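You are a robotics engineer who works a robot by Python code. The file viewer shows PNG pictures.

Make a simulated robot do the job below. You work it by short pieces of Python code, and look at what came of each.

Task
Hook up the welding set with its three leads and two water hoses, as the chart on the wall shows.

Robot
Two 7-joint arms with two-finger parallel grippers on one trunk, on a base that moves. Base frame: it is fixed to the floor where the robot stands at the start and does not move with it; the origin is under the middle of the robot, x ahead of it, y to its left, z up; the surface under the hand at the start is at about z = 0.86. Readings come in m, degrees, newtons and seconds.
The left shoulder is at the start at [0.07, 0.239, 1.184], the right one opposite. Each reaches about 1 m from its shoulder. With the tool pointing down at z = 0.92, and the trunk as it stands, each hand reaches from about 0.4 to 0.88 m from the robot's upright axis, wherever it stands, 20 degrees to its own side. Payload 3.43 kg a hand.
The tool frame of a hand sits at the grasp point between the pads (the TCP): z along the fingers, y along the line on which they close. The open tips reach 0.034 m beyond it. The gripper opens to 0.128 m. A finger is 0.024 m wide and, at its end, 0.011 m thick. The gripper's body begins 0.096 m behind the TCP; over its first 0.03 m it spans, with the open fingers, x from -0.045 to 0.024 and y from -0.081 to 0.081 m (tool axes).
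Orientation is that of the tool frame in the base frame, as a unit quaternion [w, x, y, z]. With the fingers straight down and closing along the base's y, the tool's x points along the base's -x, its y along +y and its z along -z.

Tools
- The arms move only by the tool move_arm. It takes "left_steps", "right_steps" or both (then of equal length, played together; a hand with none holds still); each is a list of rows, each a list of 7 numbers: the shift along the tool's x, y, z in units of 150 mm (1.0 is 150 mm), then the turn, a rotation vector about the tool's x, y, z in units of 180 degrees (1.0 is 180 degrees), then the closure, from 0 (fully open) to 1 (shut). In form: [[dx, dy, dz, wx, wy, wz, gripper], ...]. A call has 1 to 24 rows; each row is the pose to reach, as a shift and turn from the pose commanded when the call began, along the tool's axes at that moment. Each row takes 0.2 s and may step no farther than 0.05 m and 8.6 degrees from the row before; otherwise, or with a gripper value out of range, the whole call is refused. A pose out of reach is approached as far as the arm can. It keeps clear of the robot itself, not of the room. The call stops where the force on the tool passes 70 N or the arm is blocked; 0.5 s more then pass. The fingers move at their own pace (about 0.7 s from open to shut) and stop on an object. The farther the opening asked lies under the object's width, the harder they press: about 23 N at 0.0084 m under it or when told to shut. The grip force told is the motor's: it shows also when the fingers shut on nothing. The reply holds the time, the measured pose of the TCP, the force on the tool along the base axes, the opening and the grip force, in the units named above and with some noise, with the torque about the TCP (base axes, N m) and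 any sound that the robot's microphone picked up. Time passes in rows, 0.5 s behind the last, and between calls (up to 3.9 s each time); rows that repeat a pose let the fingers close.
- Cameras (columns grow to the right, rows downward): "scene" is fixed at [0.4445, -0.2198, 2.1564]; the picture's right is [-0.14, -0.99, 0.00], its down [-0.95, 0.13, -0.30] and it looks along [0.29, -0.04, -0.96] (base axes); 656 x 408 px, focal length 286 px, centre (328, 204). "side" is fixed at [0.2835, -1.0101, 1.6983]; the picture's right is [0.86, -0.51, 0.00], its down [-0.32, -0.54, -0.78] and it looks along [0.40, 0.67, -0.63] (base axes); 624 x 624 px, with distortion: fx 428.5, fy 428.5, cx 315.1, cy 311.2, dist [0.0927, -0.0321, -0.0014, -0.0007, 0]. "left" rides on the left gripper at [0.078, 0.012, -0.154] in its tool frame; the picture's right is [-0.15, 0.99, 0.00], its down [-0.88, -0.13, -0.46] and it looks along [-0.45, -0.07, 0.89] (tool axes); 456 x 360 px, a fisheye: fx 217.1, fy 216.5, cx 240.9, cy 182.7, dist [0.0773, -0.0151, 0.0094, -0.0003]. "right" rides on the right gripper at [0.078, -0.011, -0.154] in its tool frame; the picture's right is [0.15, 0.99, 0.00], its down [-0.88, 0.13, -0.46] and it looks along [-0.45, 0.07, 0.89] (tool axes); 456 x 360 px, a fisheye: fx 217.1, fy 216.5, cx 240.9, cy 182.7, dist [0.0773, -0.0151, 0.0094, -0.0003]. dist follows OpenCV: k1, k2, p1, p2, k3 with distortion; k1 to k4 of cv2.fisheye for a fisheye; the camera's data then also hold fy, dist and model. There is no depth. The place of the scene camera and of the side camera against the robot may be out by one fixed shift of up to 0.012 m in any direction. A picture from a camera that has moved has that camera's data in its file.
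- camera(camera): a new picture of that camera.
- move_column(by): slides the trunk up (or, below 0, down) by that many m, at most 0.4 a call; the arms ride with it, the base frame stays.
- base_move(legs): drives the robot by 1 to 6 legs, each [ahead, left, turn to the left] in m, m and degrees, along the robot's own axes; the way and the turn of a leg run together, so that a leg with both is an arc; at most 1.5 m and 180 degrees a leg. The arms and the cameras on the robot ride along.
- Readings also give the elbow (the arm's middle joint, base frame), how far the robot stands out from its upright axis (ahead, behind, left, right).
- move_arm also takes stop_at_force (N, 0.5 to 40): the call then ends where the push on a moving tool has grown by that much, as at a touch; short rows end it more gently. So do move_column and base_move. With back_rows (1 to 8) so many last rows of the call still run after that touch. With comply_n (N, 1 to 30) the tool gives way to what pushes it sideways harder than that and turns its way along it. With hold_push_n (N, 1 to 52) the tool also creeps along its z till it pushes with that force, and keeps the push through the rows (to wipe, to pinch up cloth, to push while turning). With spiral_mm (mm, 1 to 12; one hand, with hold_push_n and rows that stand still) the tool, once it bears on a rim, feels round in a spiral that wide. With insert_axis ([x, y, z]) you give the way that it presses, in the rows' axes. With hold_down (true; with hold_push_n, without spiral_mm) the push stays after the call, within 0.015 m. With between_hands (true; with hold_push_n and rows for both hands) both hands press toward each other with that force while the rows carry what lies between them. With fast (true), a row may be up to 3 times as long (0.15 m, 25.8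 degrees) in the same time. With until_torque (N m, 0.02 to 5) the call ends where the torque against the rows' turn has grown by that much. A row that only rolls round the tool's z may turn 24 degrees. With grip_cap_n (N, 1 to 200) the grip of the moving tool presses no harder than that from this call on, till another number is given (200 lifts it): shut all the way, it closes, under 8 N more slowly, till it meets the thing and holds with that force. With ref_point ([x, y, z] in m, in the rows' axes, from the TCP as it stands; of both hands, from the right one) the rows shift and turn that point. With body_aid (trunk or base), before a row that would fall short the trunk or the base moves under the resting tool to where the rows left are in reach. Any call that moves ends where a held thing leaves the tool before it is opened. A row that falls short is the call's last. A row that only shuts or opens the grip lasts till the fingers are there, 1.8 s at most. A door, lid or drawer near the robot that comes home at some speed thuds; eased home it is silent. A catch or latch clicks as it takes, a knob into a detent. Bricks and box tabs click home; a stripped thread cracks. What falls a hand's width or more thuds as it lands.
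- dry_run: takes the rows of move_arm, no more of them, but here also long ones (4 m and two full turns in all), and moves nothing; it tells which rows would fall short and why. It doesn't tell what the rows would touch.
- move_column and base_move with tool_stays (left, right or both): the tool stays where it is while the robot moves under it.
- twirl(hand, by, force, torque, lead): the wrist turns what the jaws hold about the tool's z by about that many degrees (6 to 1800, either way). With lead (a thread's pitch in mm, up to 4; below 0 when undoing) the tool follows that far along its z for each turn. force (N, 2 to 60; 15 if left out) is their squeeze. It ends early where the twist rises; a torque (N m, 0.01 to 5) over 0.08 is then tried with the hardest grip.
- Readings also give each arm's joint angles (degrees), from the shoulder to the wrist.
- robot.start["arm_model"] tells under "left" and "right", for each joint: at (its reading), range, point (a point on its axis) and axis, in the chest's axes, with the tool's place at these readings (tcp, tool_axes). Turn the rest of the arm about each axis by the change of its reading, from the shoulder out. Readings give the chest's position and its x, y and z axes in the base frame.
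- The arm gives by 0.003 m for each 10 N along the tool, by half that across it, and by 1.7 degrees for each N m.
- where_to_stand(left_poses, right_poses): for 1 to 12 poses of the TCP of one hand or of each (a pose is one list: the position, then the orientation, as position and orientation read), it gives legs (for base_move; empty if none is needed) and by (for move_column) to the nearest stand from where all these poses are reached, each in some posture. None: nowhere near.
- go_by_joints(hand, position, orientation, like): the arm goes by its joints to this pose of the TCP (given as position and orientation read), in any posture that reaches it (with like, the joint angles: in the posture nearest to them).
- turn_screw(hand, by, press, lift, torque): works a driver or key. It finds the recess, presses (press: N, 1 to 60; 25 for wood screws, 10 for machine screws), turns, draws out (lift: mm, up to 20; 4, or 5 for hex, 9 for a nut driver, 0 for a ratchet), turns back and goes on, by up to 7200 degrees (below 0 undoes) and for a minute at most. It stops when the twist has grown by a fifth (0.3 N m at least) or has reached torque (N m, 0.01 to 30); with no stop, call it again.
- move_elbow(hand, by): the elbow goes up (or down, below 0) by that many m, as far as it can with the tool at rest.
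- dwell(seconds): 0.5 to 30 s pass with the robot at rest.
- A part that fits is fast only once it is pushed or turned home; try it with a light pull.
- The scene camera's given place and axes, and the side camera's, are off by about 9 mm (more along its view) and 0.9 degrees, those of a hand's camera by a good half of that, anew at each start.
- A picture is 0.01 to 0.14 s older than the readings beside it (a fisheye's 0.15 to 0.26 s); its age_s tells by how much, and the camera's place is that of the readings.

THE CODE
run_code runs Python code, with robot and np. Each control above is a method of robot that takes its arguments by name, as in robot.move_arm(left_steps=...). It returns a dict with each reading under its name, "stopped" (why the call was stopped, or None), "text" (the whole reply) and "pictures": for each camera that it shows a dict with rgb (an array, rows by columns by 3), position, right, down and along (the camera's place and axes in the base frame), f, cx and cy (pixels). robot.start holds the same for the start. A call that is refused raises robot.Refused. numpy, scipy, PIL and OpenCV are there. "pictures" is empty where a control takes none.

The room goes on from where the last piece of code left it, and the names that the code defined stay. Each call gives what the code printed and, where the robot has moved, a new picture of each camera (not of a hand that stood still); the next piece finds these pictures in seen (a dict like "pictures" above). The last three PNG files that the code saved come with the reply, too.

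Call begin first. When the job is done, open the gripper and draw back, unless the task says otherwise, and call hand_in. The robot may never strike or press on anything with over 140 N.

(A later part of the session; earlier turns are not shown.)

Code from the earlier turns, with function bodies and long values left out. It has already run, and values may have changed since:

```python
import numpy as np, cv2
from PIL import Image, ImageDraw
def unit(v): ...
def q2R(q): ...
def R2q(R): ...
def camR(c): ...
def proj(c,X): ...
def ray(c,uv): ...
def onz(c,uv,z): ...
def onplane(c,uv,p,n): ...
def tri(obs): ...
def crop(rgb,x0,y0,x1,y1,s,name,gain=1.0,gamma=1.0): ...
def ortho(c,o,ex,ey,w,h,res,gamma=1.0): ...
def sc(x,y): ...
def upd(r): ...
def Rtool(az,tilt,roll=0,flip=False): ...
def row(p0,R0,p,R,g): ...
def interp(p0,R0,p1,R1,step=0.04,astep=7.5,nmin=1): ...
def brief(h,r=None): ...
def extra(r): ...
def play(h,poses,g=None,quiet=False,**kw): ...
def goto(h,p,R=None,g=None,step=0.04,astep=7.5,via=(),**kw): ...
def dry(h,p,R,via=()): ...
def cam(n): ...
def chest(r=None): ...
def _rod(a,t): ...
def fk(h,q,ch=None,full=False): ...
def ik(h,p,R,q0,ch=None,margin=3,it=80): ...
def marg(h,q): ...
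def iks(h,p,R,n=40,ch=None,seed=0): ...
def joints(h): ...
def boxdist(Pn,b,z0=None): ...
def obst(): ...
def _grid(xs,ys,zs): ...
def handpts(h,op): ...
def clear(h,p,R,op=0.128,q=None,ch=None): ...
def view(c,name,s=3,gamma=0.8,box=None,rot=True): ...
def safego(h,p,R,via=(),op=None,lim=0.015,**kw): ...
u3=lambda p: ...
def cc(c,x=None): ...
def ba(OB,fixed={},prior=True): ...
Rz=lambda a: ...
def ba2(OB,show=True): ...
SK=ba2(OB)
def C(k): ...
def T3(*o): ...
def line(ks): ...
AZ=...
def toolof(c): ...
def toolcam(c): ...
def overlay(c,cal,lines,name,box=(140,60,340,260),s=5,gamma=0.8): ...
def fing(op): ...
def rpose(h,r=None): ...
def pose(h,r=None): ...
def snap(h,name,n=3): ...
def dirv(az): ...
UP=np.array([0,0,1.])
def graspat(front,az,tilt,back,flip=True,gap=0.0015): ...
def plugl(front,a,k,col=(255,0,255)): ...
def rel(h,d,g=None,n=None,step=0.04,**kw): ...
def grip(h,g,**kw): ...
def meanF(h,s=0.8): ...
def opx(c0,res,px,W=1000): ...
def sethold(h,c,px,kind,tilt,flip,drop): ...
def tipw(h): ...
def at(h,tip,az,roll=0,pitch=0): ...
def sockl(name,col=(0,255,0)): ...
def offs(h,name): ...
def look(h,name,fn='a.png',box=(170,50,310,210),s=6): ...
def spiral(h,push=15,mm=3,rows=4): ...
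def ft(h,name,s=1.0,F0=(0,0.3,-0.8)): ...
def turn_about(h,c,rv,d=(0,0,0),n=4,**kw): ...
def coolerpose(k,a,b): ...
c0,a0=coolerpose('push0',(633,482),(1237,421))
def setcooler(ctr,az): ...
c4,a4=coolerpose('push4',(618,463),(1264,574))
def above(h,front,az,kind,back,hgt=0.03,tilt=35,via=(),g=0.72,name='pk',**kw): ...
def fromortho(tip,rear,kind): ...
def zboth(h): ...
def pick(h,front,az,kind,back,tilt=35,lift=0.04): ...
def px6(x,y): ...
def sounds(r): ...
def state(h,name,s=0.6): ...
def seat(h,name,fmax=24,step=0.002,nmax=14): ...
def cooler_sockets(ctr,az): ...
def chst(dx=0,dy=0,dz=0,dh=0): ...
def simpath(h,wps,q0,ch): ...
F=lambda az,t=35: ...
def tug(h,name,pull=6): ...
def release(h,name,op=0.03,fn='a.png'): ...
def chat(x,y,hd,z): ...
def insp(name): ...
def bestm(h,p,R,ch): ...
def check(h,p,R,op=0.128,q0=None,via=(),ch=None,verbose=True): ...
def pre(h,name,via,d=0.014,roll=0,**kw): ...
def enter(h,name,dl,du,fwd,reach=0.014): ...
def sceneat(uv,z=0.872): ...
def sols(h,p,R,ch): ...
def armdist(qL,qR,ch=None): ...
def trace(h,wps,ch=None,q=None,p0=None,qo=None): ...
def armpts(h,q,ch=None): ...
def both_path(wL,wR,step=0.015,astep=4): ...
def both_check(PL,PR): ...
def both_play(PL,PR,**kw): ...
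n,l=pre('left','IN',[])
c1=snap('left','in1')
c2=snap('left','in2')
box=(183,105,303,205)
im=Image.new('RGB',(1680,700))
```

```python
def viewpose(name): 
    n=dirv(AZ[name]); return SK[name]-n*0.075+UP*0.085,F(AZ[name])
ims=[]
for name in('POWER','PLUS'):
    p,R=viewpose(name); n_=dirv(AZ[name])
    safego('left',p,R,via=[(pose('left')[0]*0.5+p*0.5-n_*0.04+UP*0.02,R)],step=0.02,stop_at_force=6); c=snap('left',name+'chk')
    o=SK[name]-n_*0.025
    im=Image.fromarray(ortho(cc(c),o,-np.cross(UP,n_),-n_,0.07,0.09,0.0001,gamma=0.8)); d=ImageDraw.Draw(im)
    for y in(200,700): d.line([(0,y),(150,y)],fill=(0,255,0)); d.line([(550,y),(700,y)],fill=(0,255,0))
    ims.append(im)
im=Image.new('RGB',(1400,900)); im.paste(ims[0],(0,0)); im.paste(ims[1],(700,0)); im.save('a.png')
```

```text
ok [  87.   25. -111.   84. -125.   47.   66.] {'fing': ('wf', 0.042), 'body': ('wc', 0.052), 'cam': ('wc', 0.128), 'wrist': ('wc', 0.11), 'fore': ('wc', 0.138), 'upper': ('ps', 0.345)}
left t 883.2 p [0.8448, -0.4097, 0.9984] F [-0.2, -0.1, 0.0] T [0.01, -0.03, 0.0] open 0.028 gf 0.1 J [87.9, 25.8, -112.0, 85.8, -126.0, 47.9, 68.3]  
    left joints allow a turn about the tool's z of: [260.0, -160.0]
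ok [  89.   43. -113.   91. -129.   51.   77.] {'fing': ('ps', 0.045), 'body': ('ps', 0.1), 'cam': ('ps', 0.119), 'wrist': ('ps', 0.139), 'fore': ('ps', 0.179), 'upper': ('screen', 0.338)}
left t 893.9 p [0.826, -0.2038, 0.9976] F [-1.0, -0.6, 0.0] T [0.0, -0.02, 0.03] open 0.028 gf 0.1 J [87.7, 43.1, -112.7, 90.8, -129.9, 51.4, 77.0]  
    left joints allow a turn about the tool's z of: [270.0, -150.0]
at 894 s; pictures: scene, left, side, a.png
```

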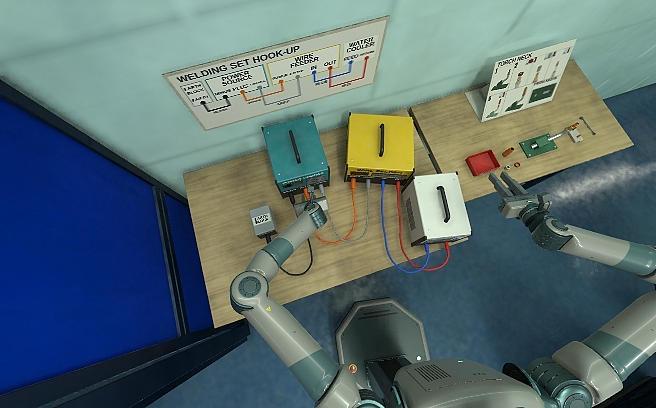

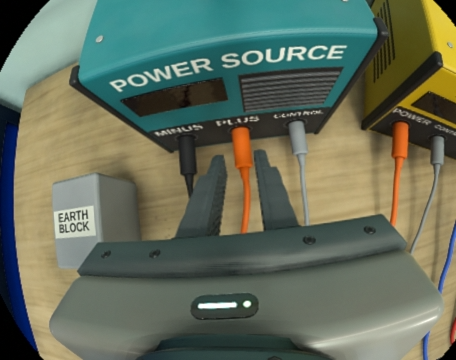

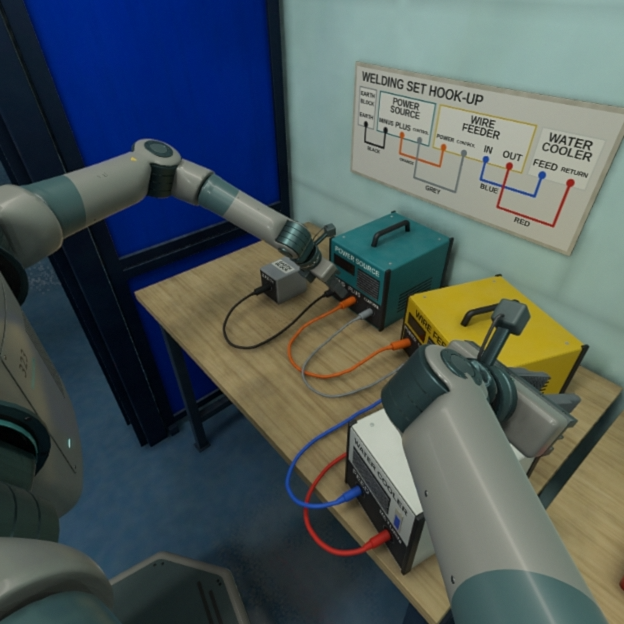

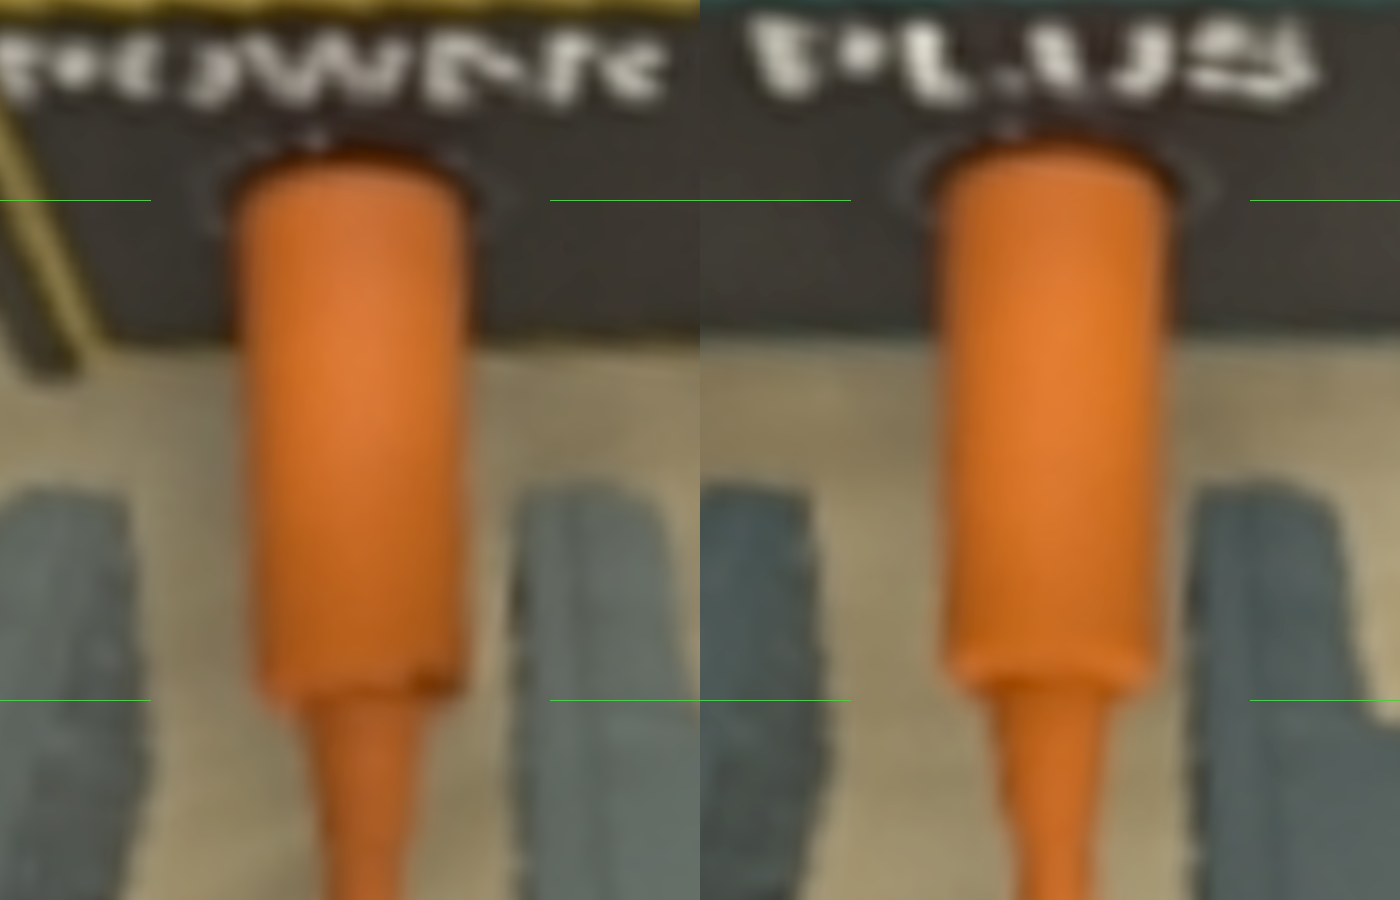

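```python
safego('left',[0.72,-0.20,1.25],F(0,60),via=[([0.79,-0.21,1.08],F(8))],step=0.03)
r=upd(robot.base_move(legs=[[-0.36,0.06,0]])); print(r['stopped'],chest()[0],pose('left')[0],pose('right')[0])
P0=robot.start['pictures']; print(P0.keys())
def avg(name,k=5): return np.mean([cam(name)['rgb'].astype(float) for _ in range(k)],axis=0).round().astype(np.uint8)
s1=avg('scene'); d1=avg('side')
bx=(385,155,485,260); im=Image.new('RGB',(1600,840))
im.paste(Image.fromarray(P0['scene']['rgb']).crop(bx).resize((800,840),Image.BICUBIC),(0,0)); im.paste(Image.fromarray(s1).crop(bx).resize((800,840),Image.BICUBIC),(800,0)); im.save('a.png')
bx=(335,350,555,590); im=Image.new('RGB',(1760,960))
im.paste(Image.fromarray(P0['side']['rgb']).crop(bx).resize((880,960),Image.BICUBIC),(0,0)); im.paste(Image.fromarray(d1).crop(bx).resize((880,960),Image.BICUBIC),(880,0)); im.save('b.png')
im=Image.new('RGB',(1248,624)); im.paste(Image.fromarray(P0['side']['rgb']),(0,0)); im.paste(Image.fromarray(d1),(624,0)); im.save('c.png')
```

```text
ok [ 106.   64. -107.  129. -147.   65.   83.] {'fing': ('ps', 0.051), 'body': ('ps', 0.119), 'cam': ('ps', 0.135), 'wrist': ('ps', 0.151), 'fore': ('ps', 0.191), 'upper': ('screen', 0.212)}
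left t 897.3 p [0.717, -0.2018, 1.249] F [0.4, -0.2, 0.3] T [-0.03, 0.0, -0.01] open 0.028 gf 0.0 J [104.2, 64.6, -105.5, 130.4, -147.0, 65.4, 82.6]  
    left joints allow a turn about the tool's z of: [280.0, -100.0]
None [-0.2942 -0.46    1.3575] [ 0.3614 -0.141   1.248 ] [ 0.3465 -0.7959  1.2783]
dict_keys(['scene', 'right', 'left', 'side'])
at 900 s; pictures: scene, right, left, side, a.png, b.png, c.png
```

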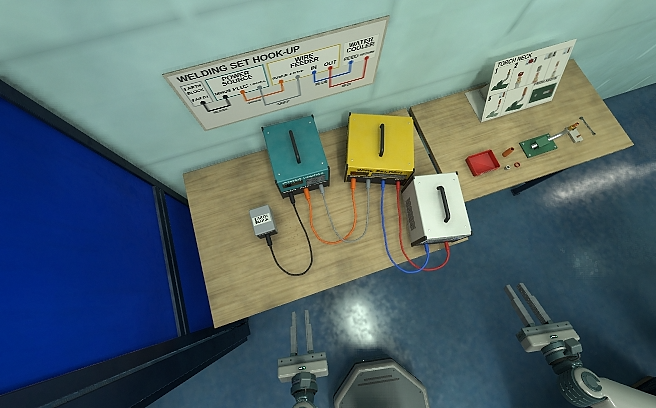

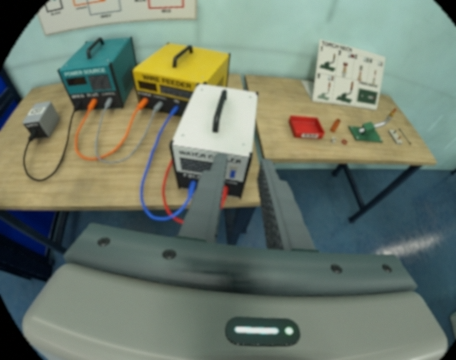

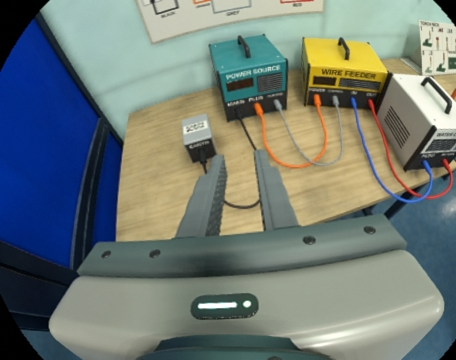

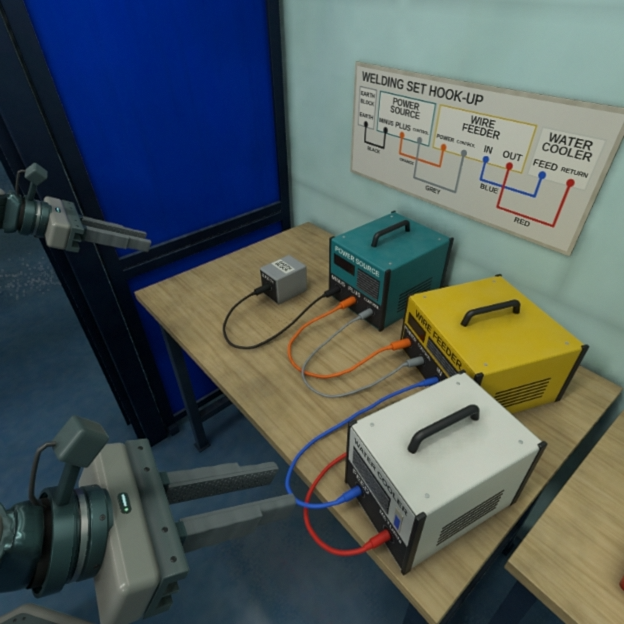

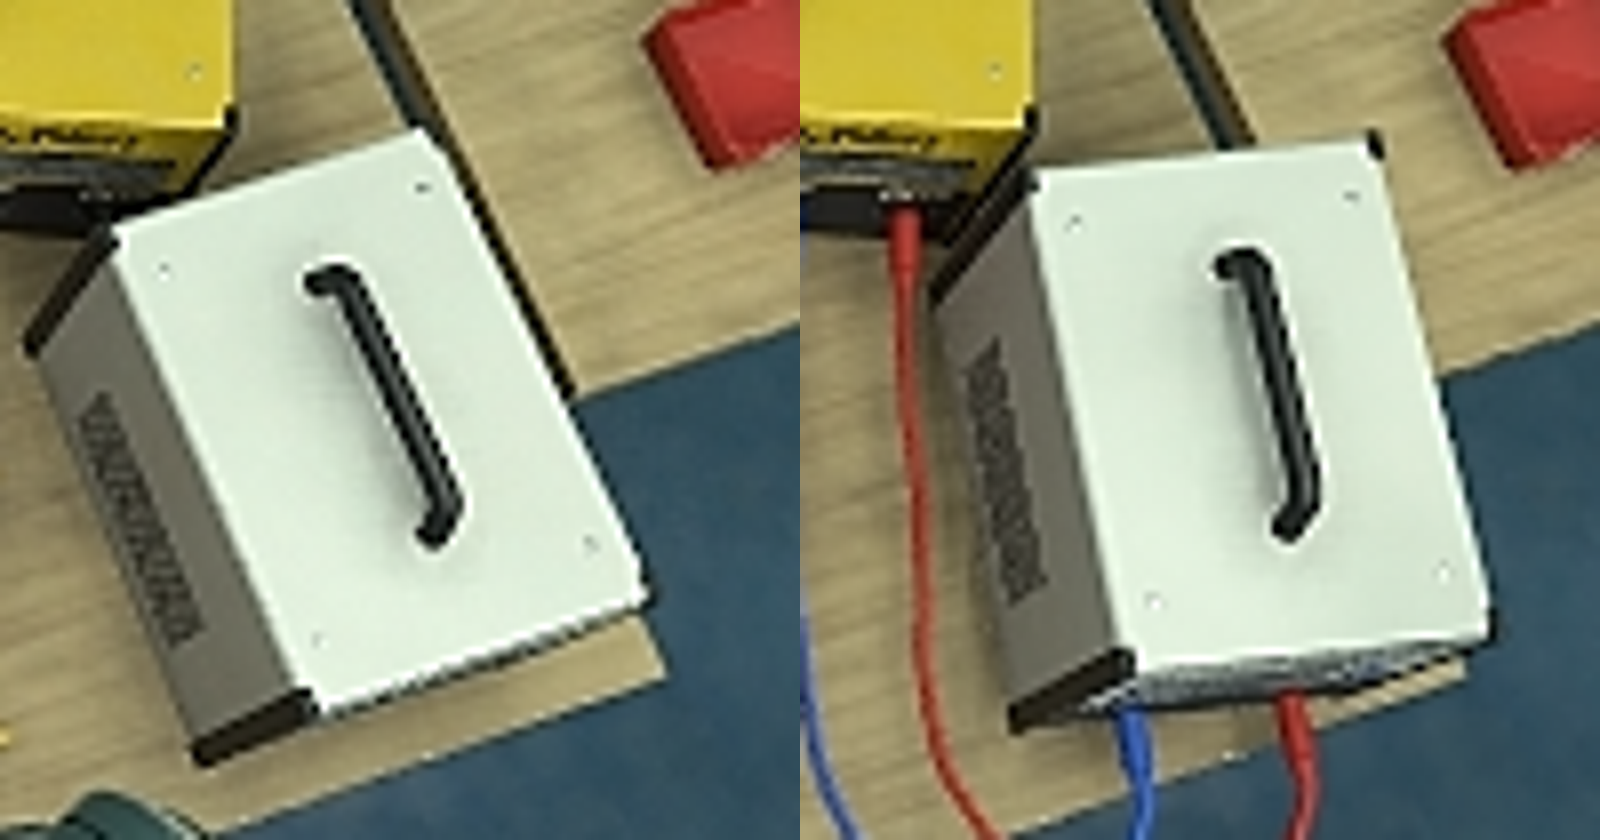

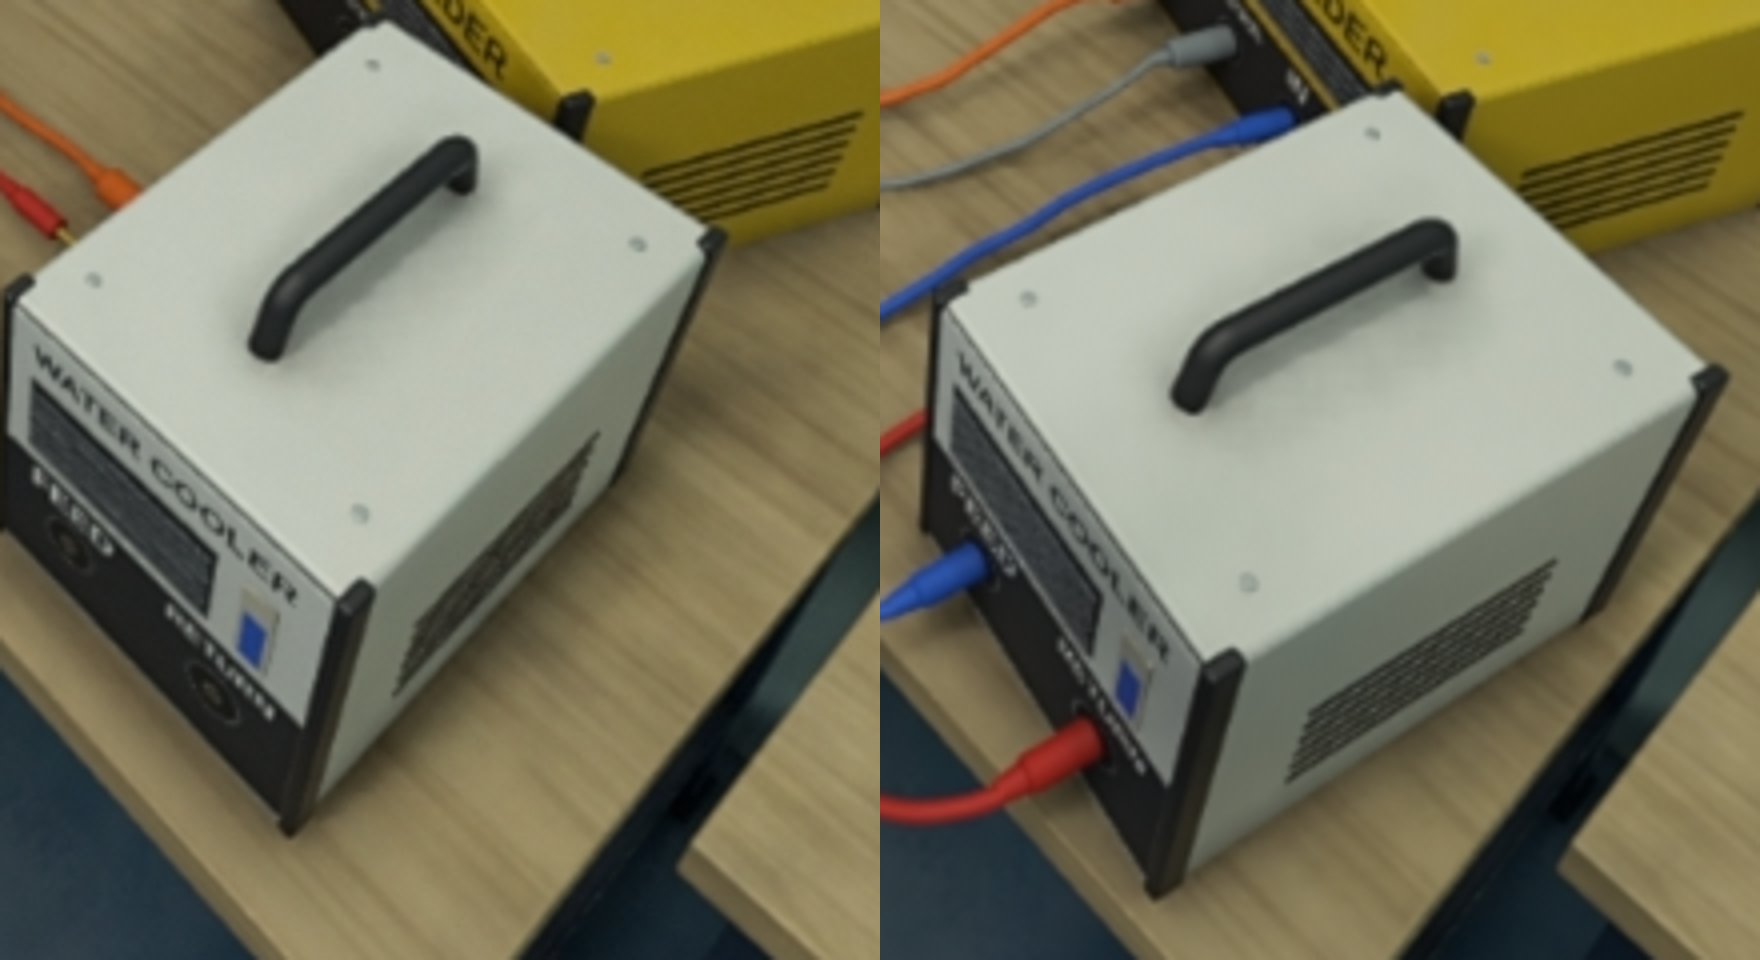

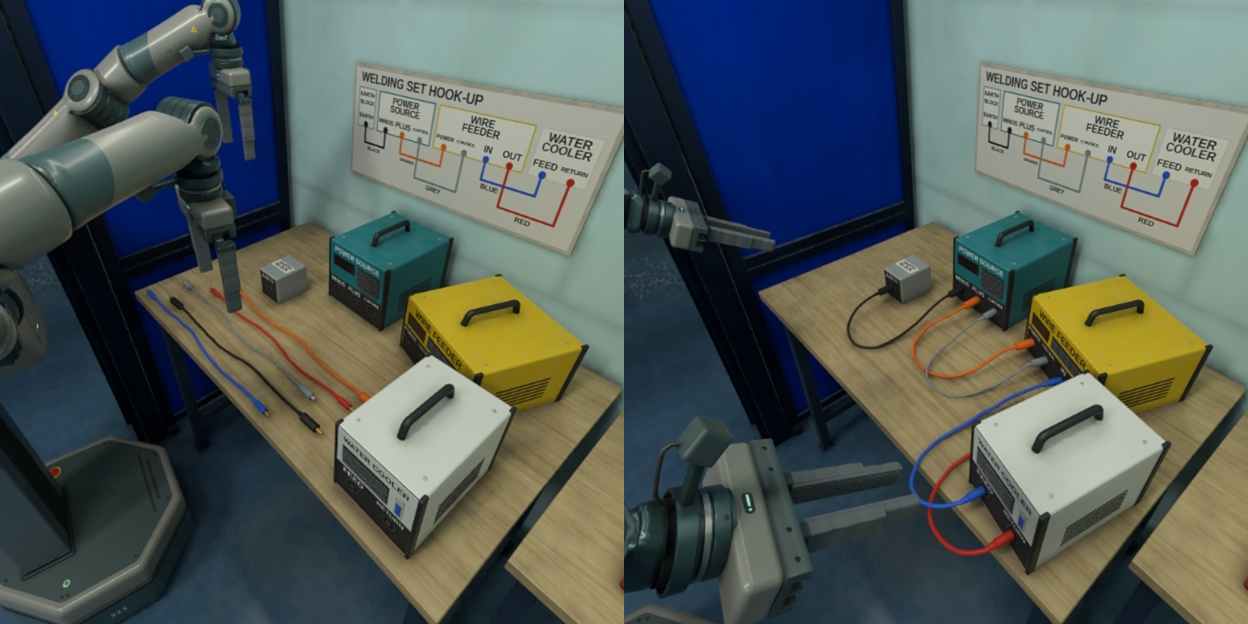

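```python
sd=cam('side'); S=cam('scene')
def meas(c,A,B,x0,y0,s,z=1.052):
    a=np.array([onz(c,(x0+u/s-0.5,y0+v/s-0.5),z) for u,v in A])[:,:2]; b=np.array([onz(c,(x0+u/s-0.5,y0+v/s-0.5),z) for u,v in B])[:,:2]
    d=b.mean(0)-a.mean(0); a_=a-a.mean(0); b_=b-b.mean(0); ang=np.degrees(np.arctan2(np.sum(a_[:,0]*b_[:,1]-a_[:,1]*b_[:,0]),np.sum(a_*b_)))
    print('shift',d.round(4),np.linalg.norm(d).round(4),'turn',ang.round(1),'screws',np.linalg.norm(b-a,axis=1).round(3),'sides',[np.linalg.norm(a[i]-a[i-1]).round(3) for i in range(4)],[np.linalg.norm(b[i]-b[i-1]).round(3) for i in range(4)]); return d
A_side=[(93,280),(372,65),(637,244),(359,513)]; A_sc=[(319,638),(165,269),(423,187),(591,544)]
meas(sd,A_side,[(148,299),(492,133),(743,368),(368,582)],335,350,4)
meas(S,A_sc,[(354,600),(275,220),(553,196),(646,572)],385,155,8)
print(c0,a0,c4,a4)
```

```text
shift [ 0.0009 -0.044 ] 0.044 turn -12.4 screws [0.026 0.067 0.069 0.028] sides [np.float64(0.148), np.float64(0.205), np.float64(0.149), np.float64(0.205)] [np.float64(0.148), np.float64(0.205), np.float64(0.15), np.float64(0.204)]
shift [ 0.0008 -0.043 ] 0.043 turn -12.3 screws [0.027 0.065 0.067 0.029] sides [np.float64(0.147), np.float64(0.201), np.float64(0.145), np.float64(0.2)] [np.float64(0.146), np.float64(0.201), np.float64(0.146), np.float64(0.2)]
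[ 0.7085 -0.6968  0.8625] 10.219791568739945 [ 0.7091 -0.7404  0.8625] -1.9580074234692488
at 900 s; pictures: none, as the robot has not moved
```

```python
grip('left',0.0,quiet=True); grip('right',0.0,quiet=True)
r=upd(robot.dwell(seconds=5)); sounds(r); print(r['left_opening'],r['right_opening'],r['left_mean force'],r['right_mean force'])
Image.fromarray(avg('side')).crop((200,190,600,590)).resize((1400,1400),Image.LANCZOS).save('a.png')
Image.fromarray(avg('scene')).crop((230,100,490,290)).resize((1560,1140),Image.LANCZOS).save('b.png')
```

```text
0.1278 0.128 [-0.07, -0.06, -0.06] [0.07, -0.08, 0.0]
at 909 s; pictures: scene, right, left, side, a.png, b.png
```

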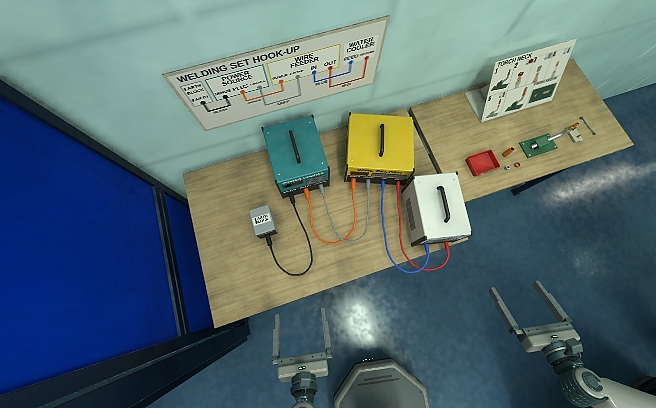

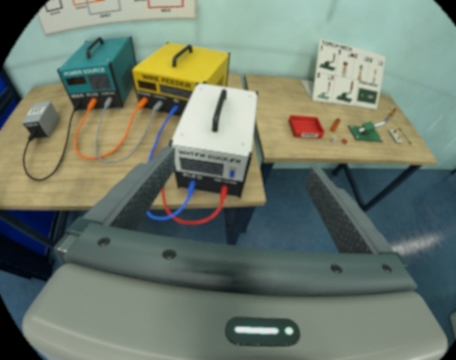

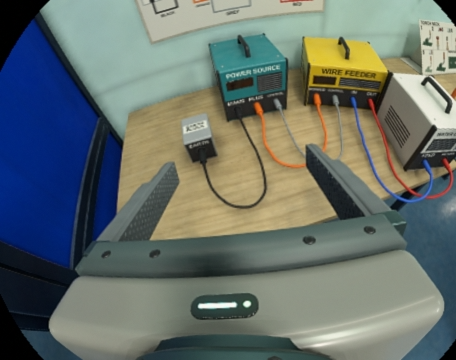

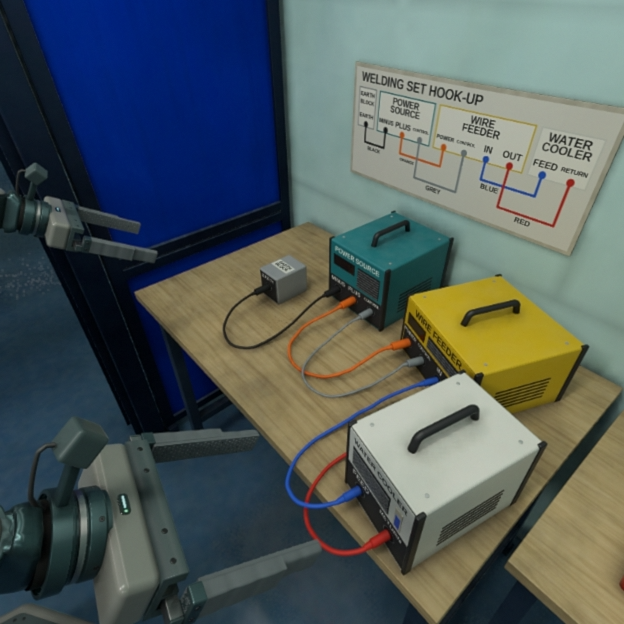

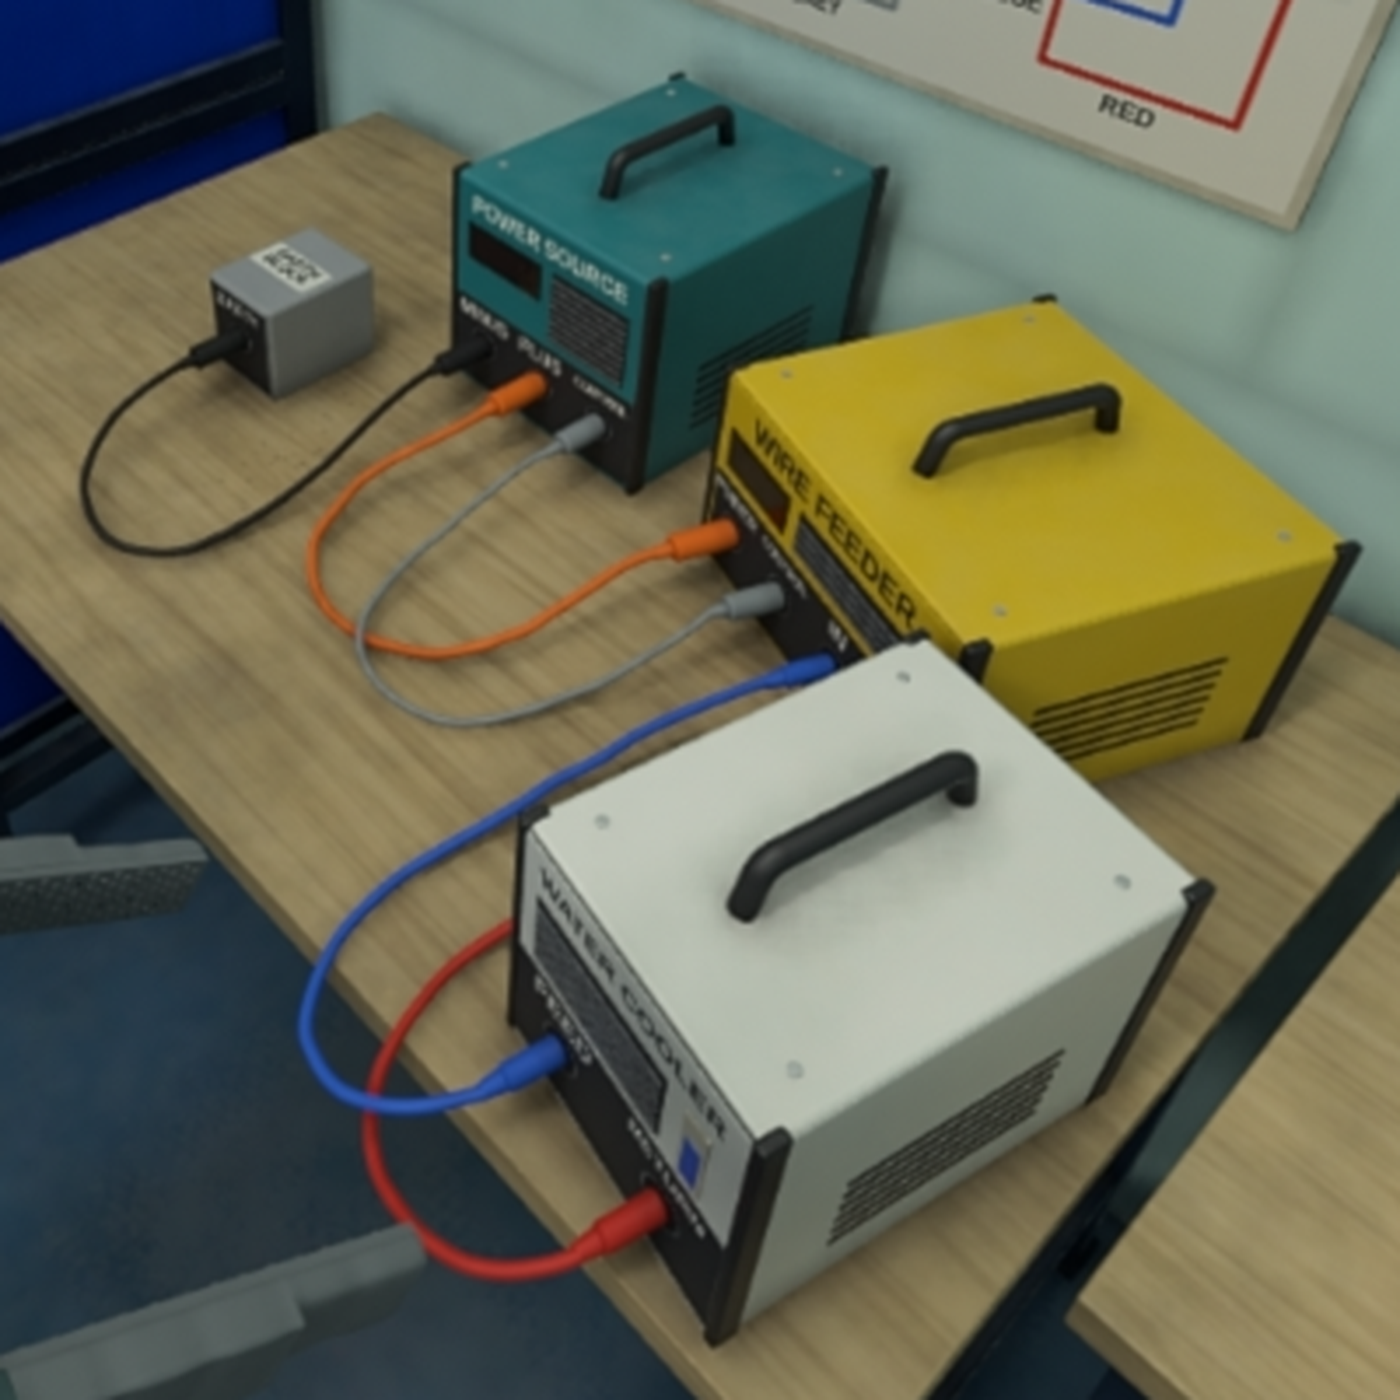

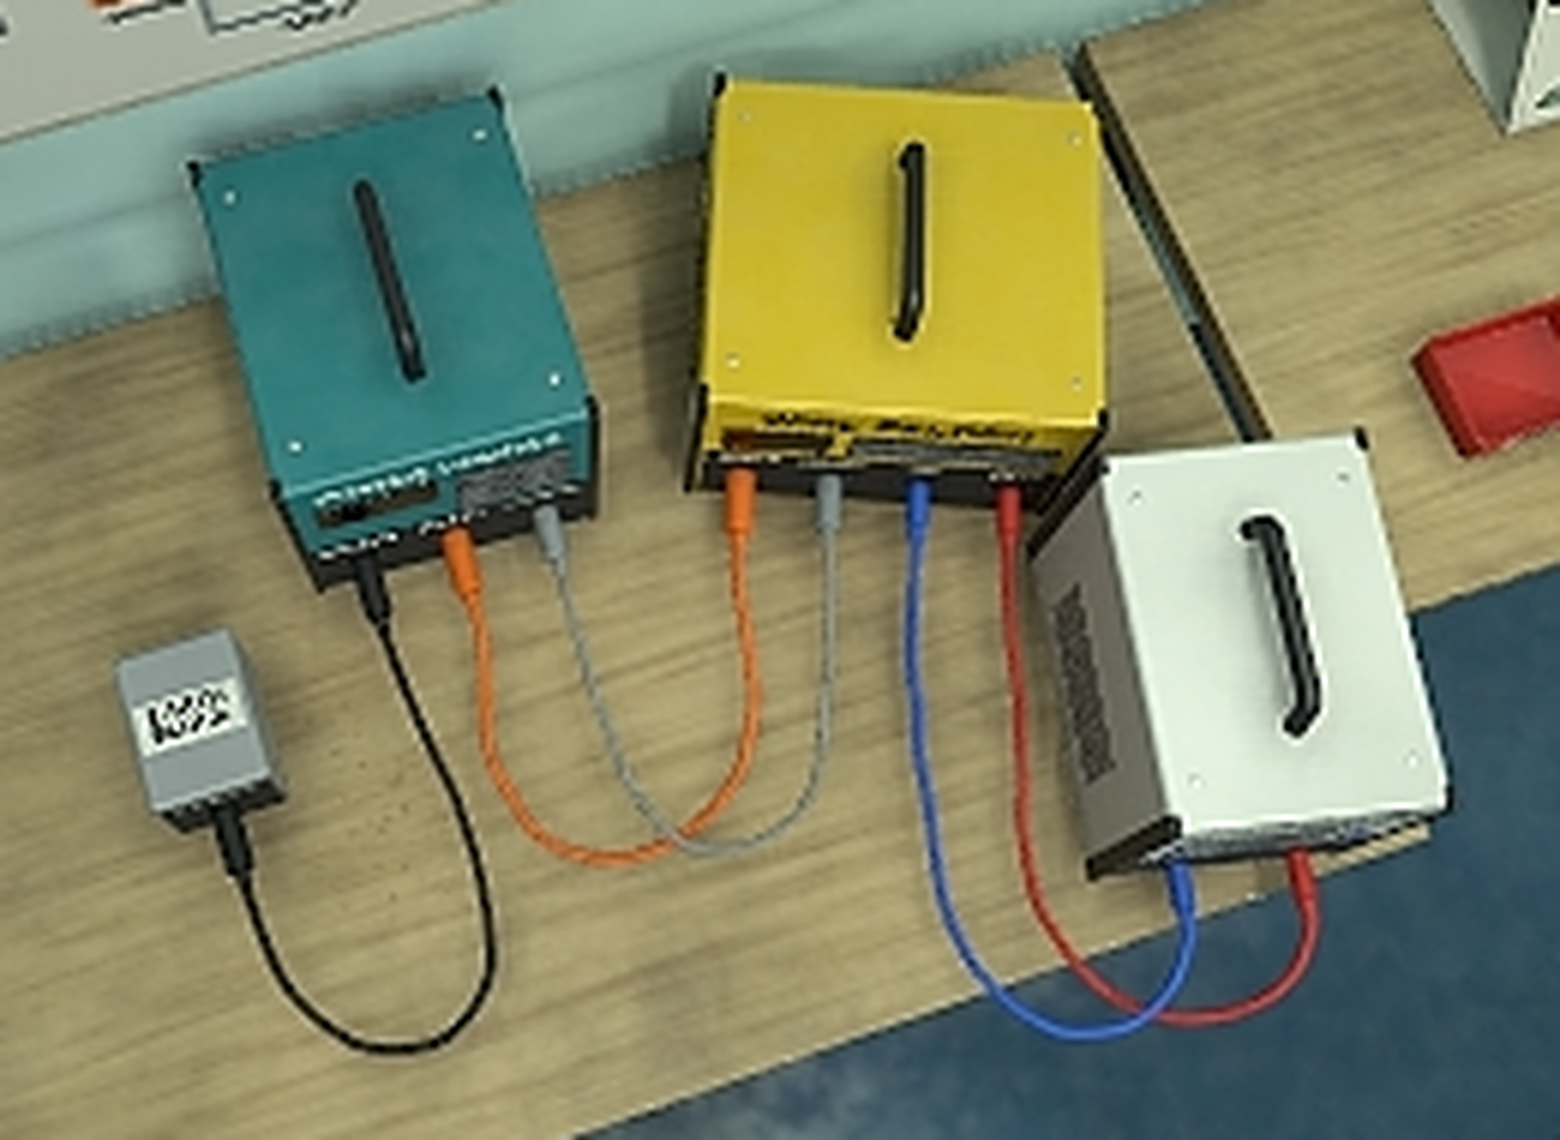

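Request:
hand_in()

```text
Handed in.
```

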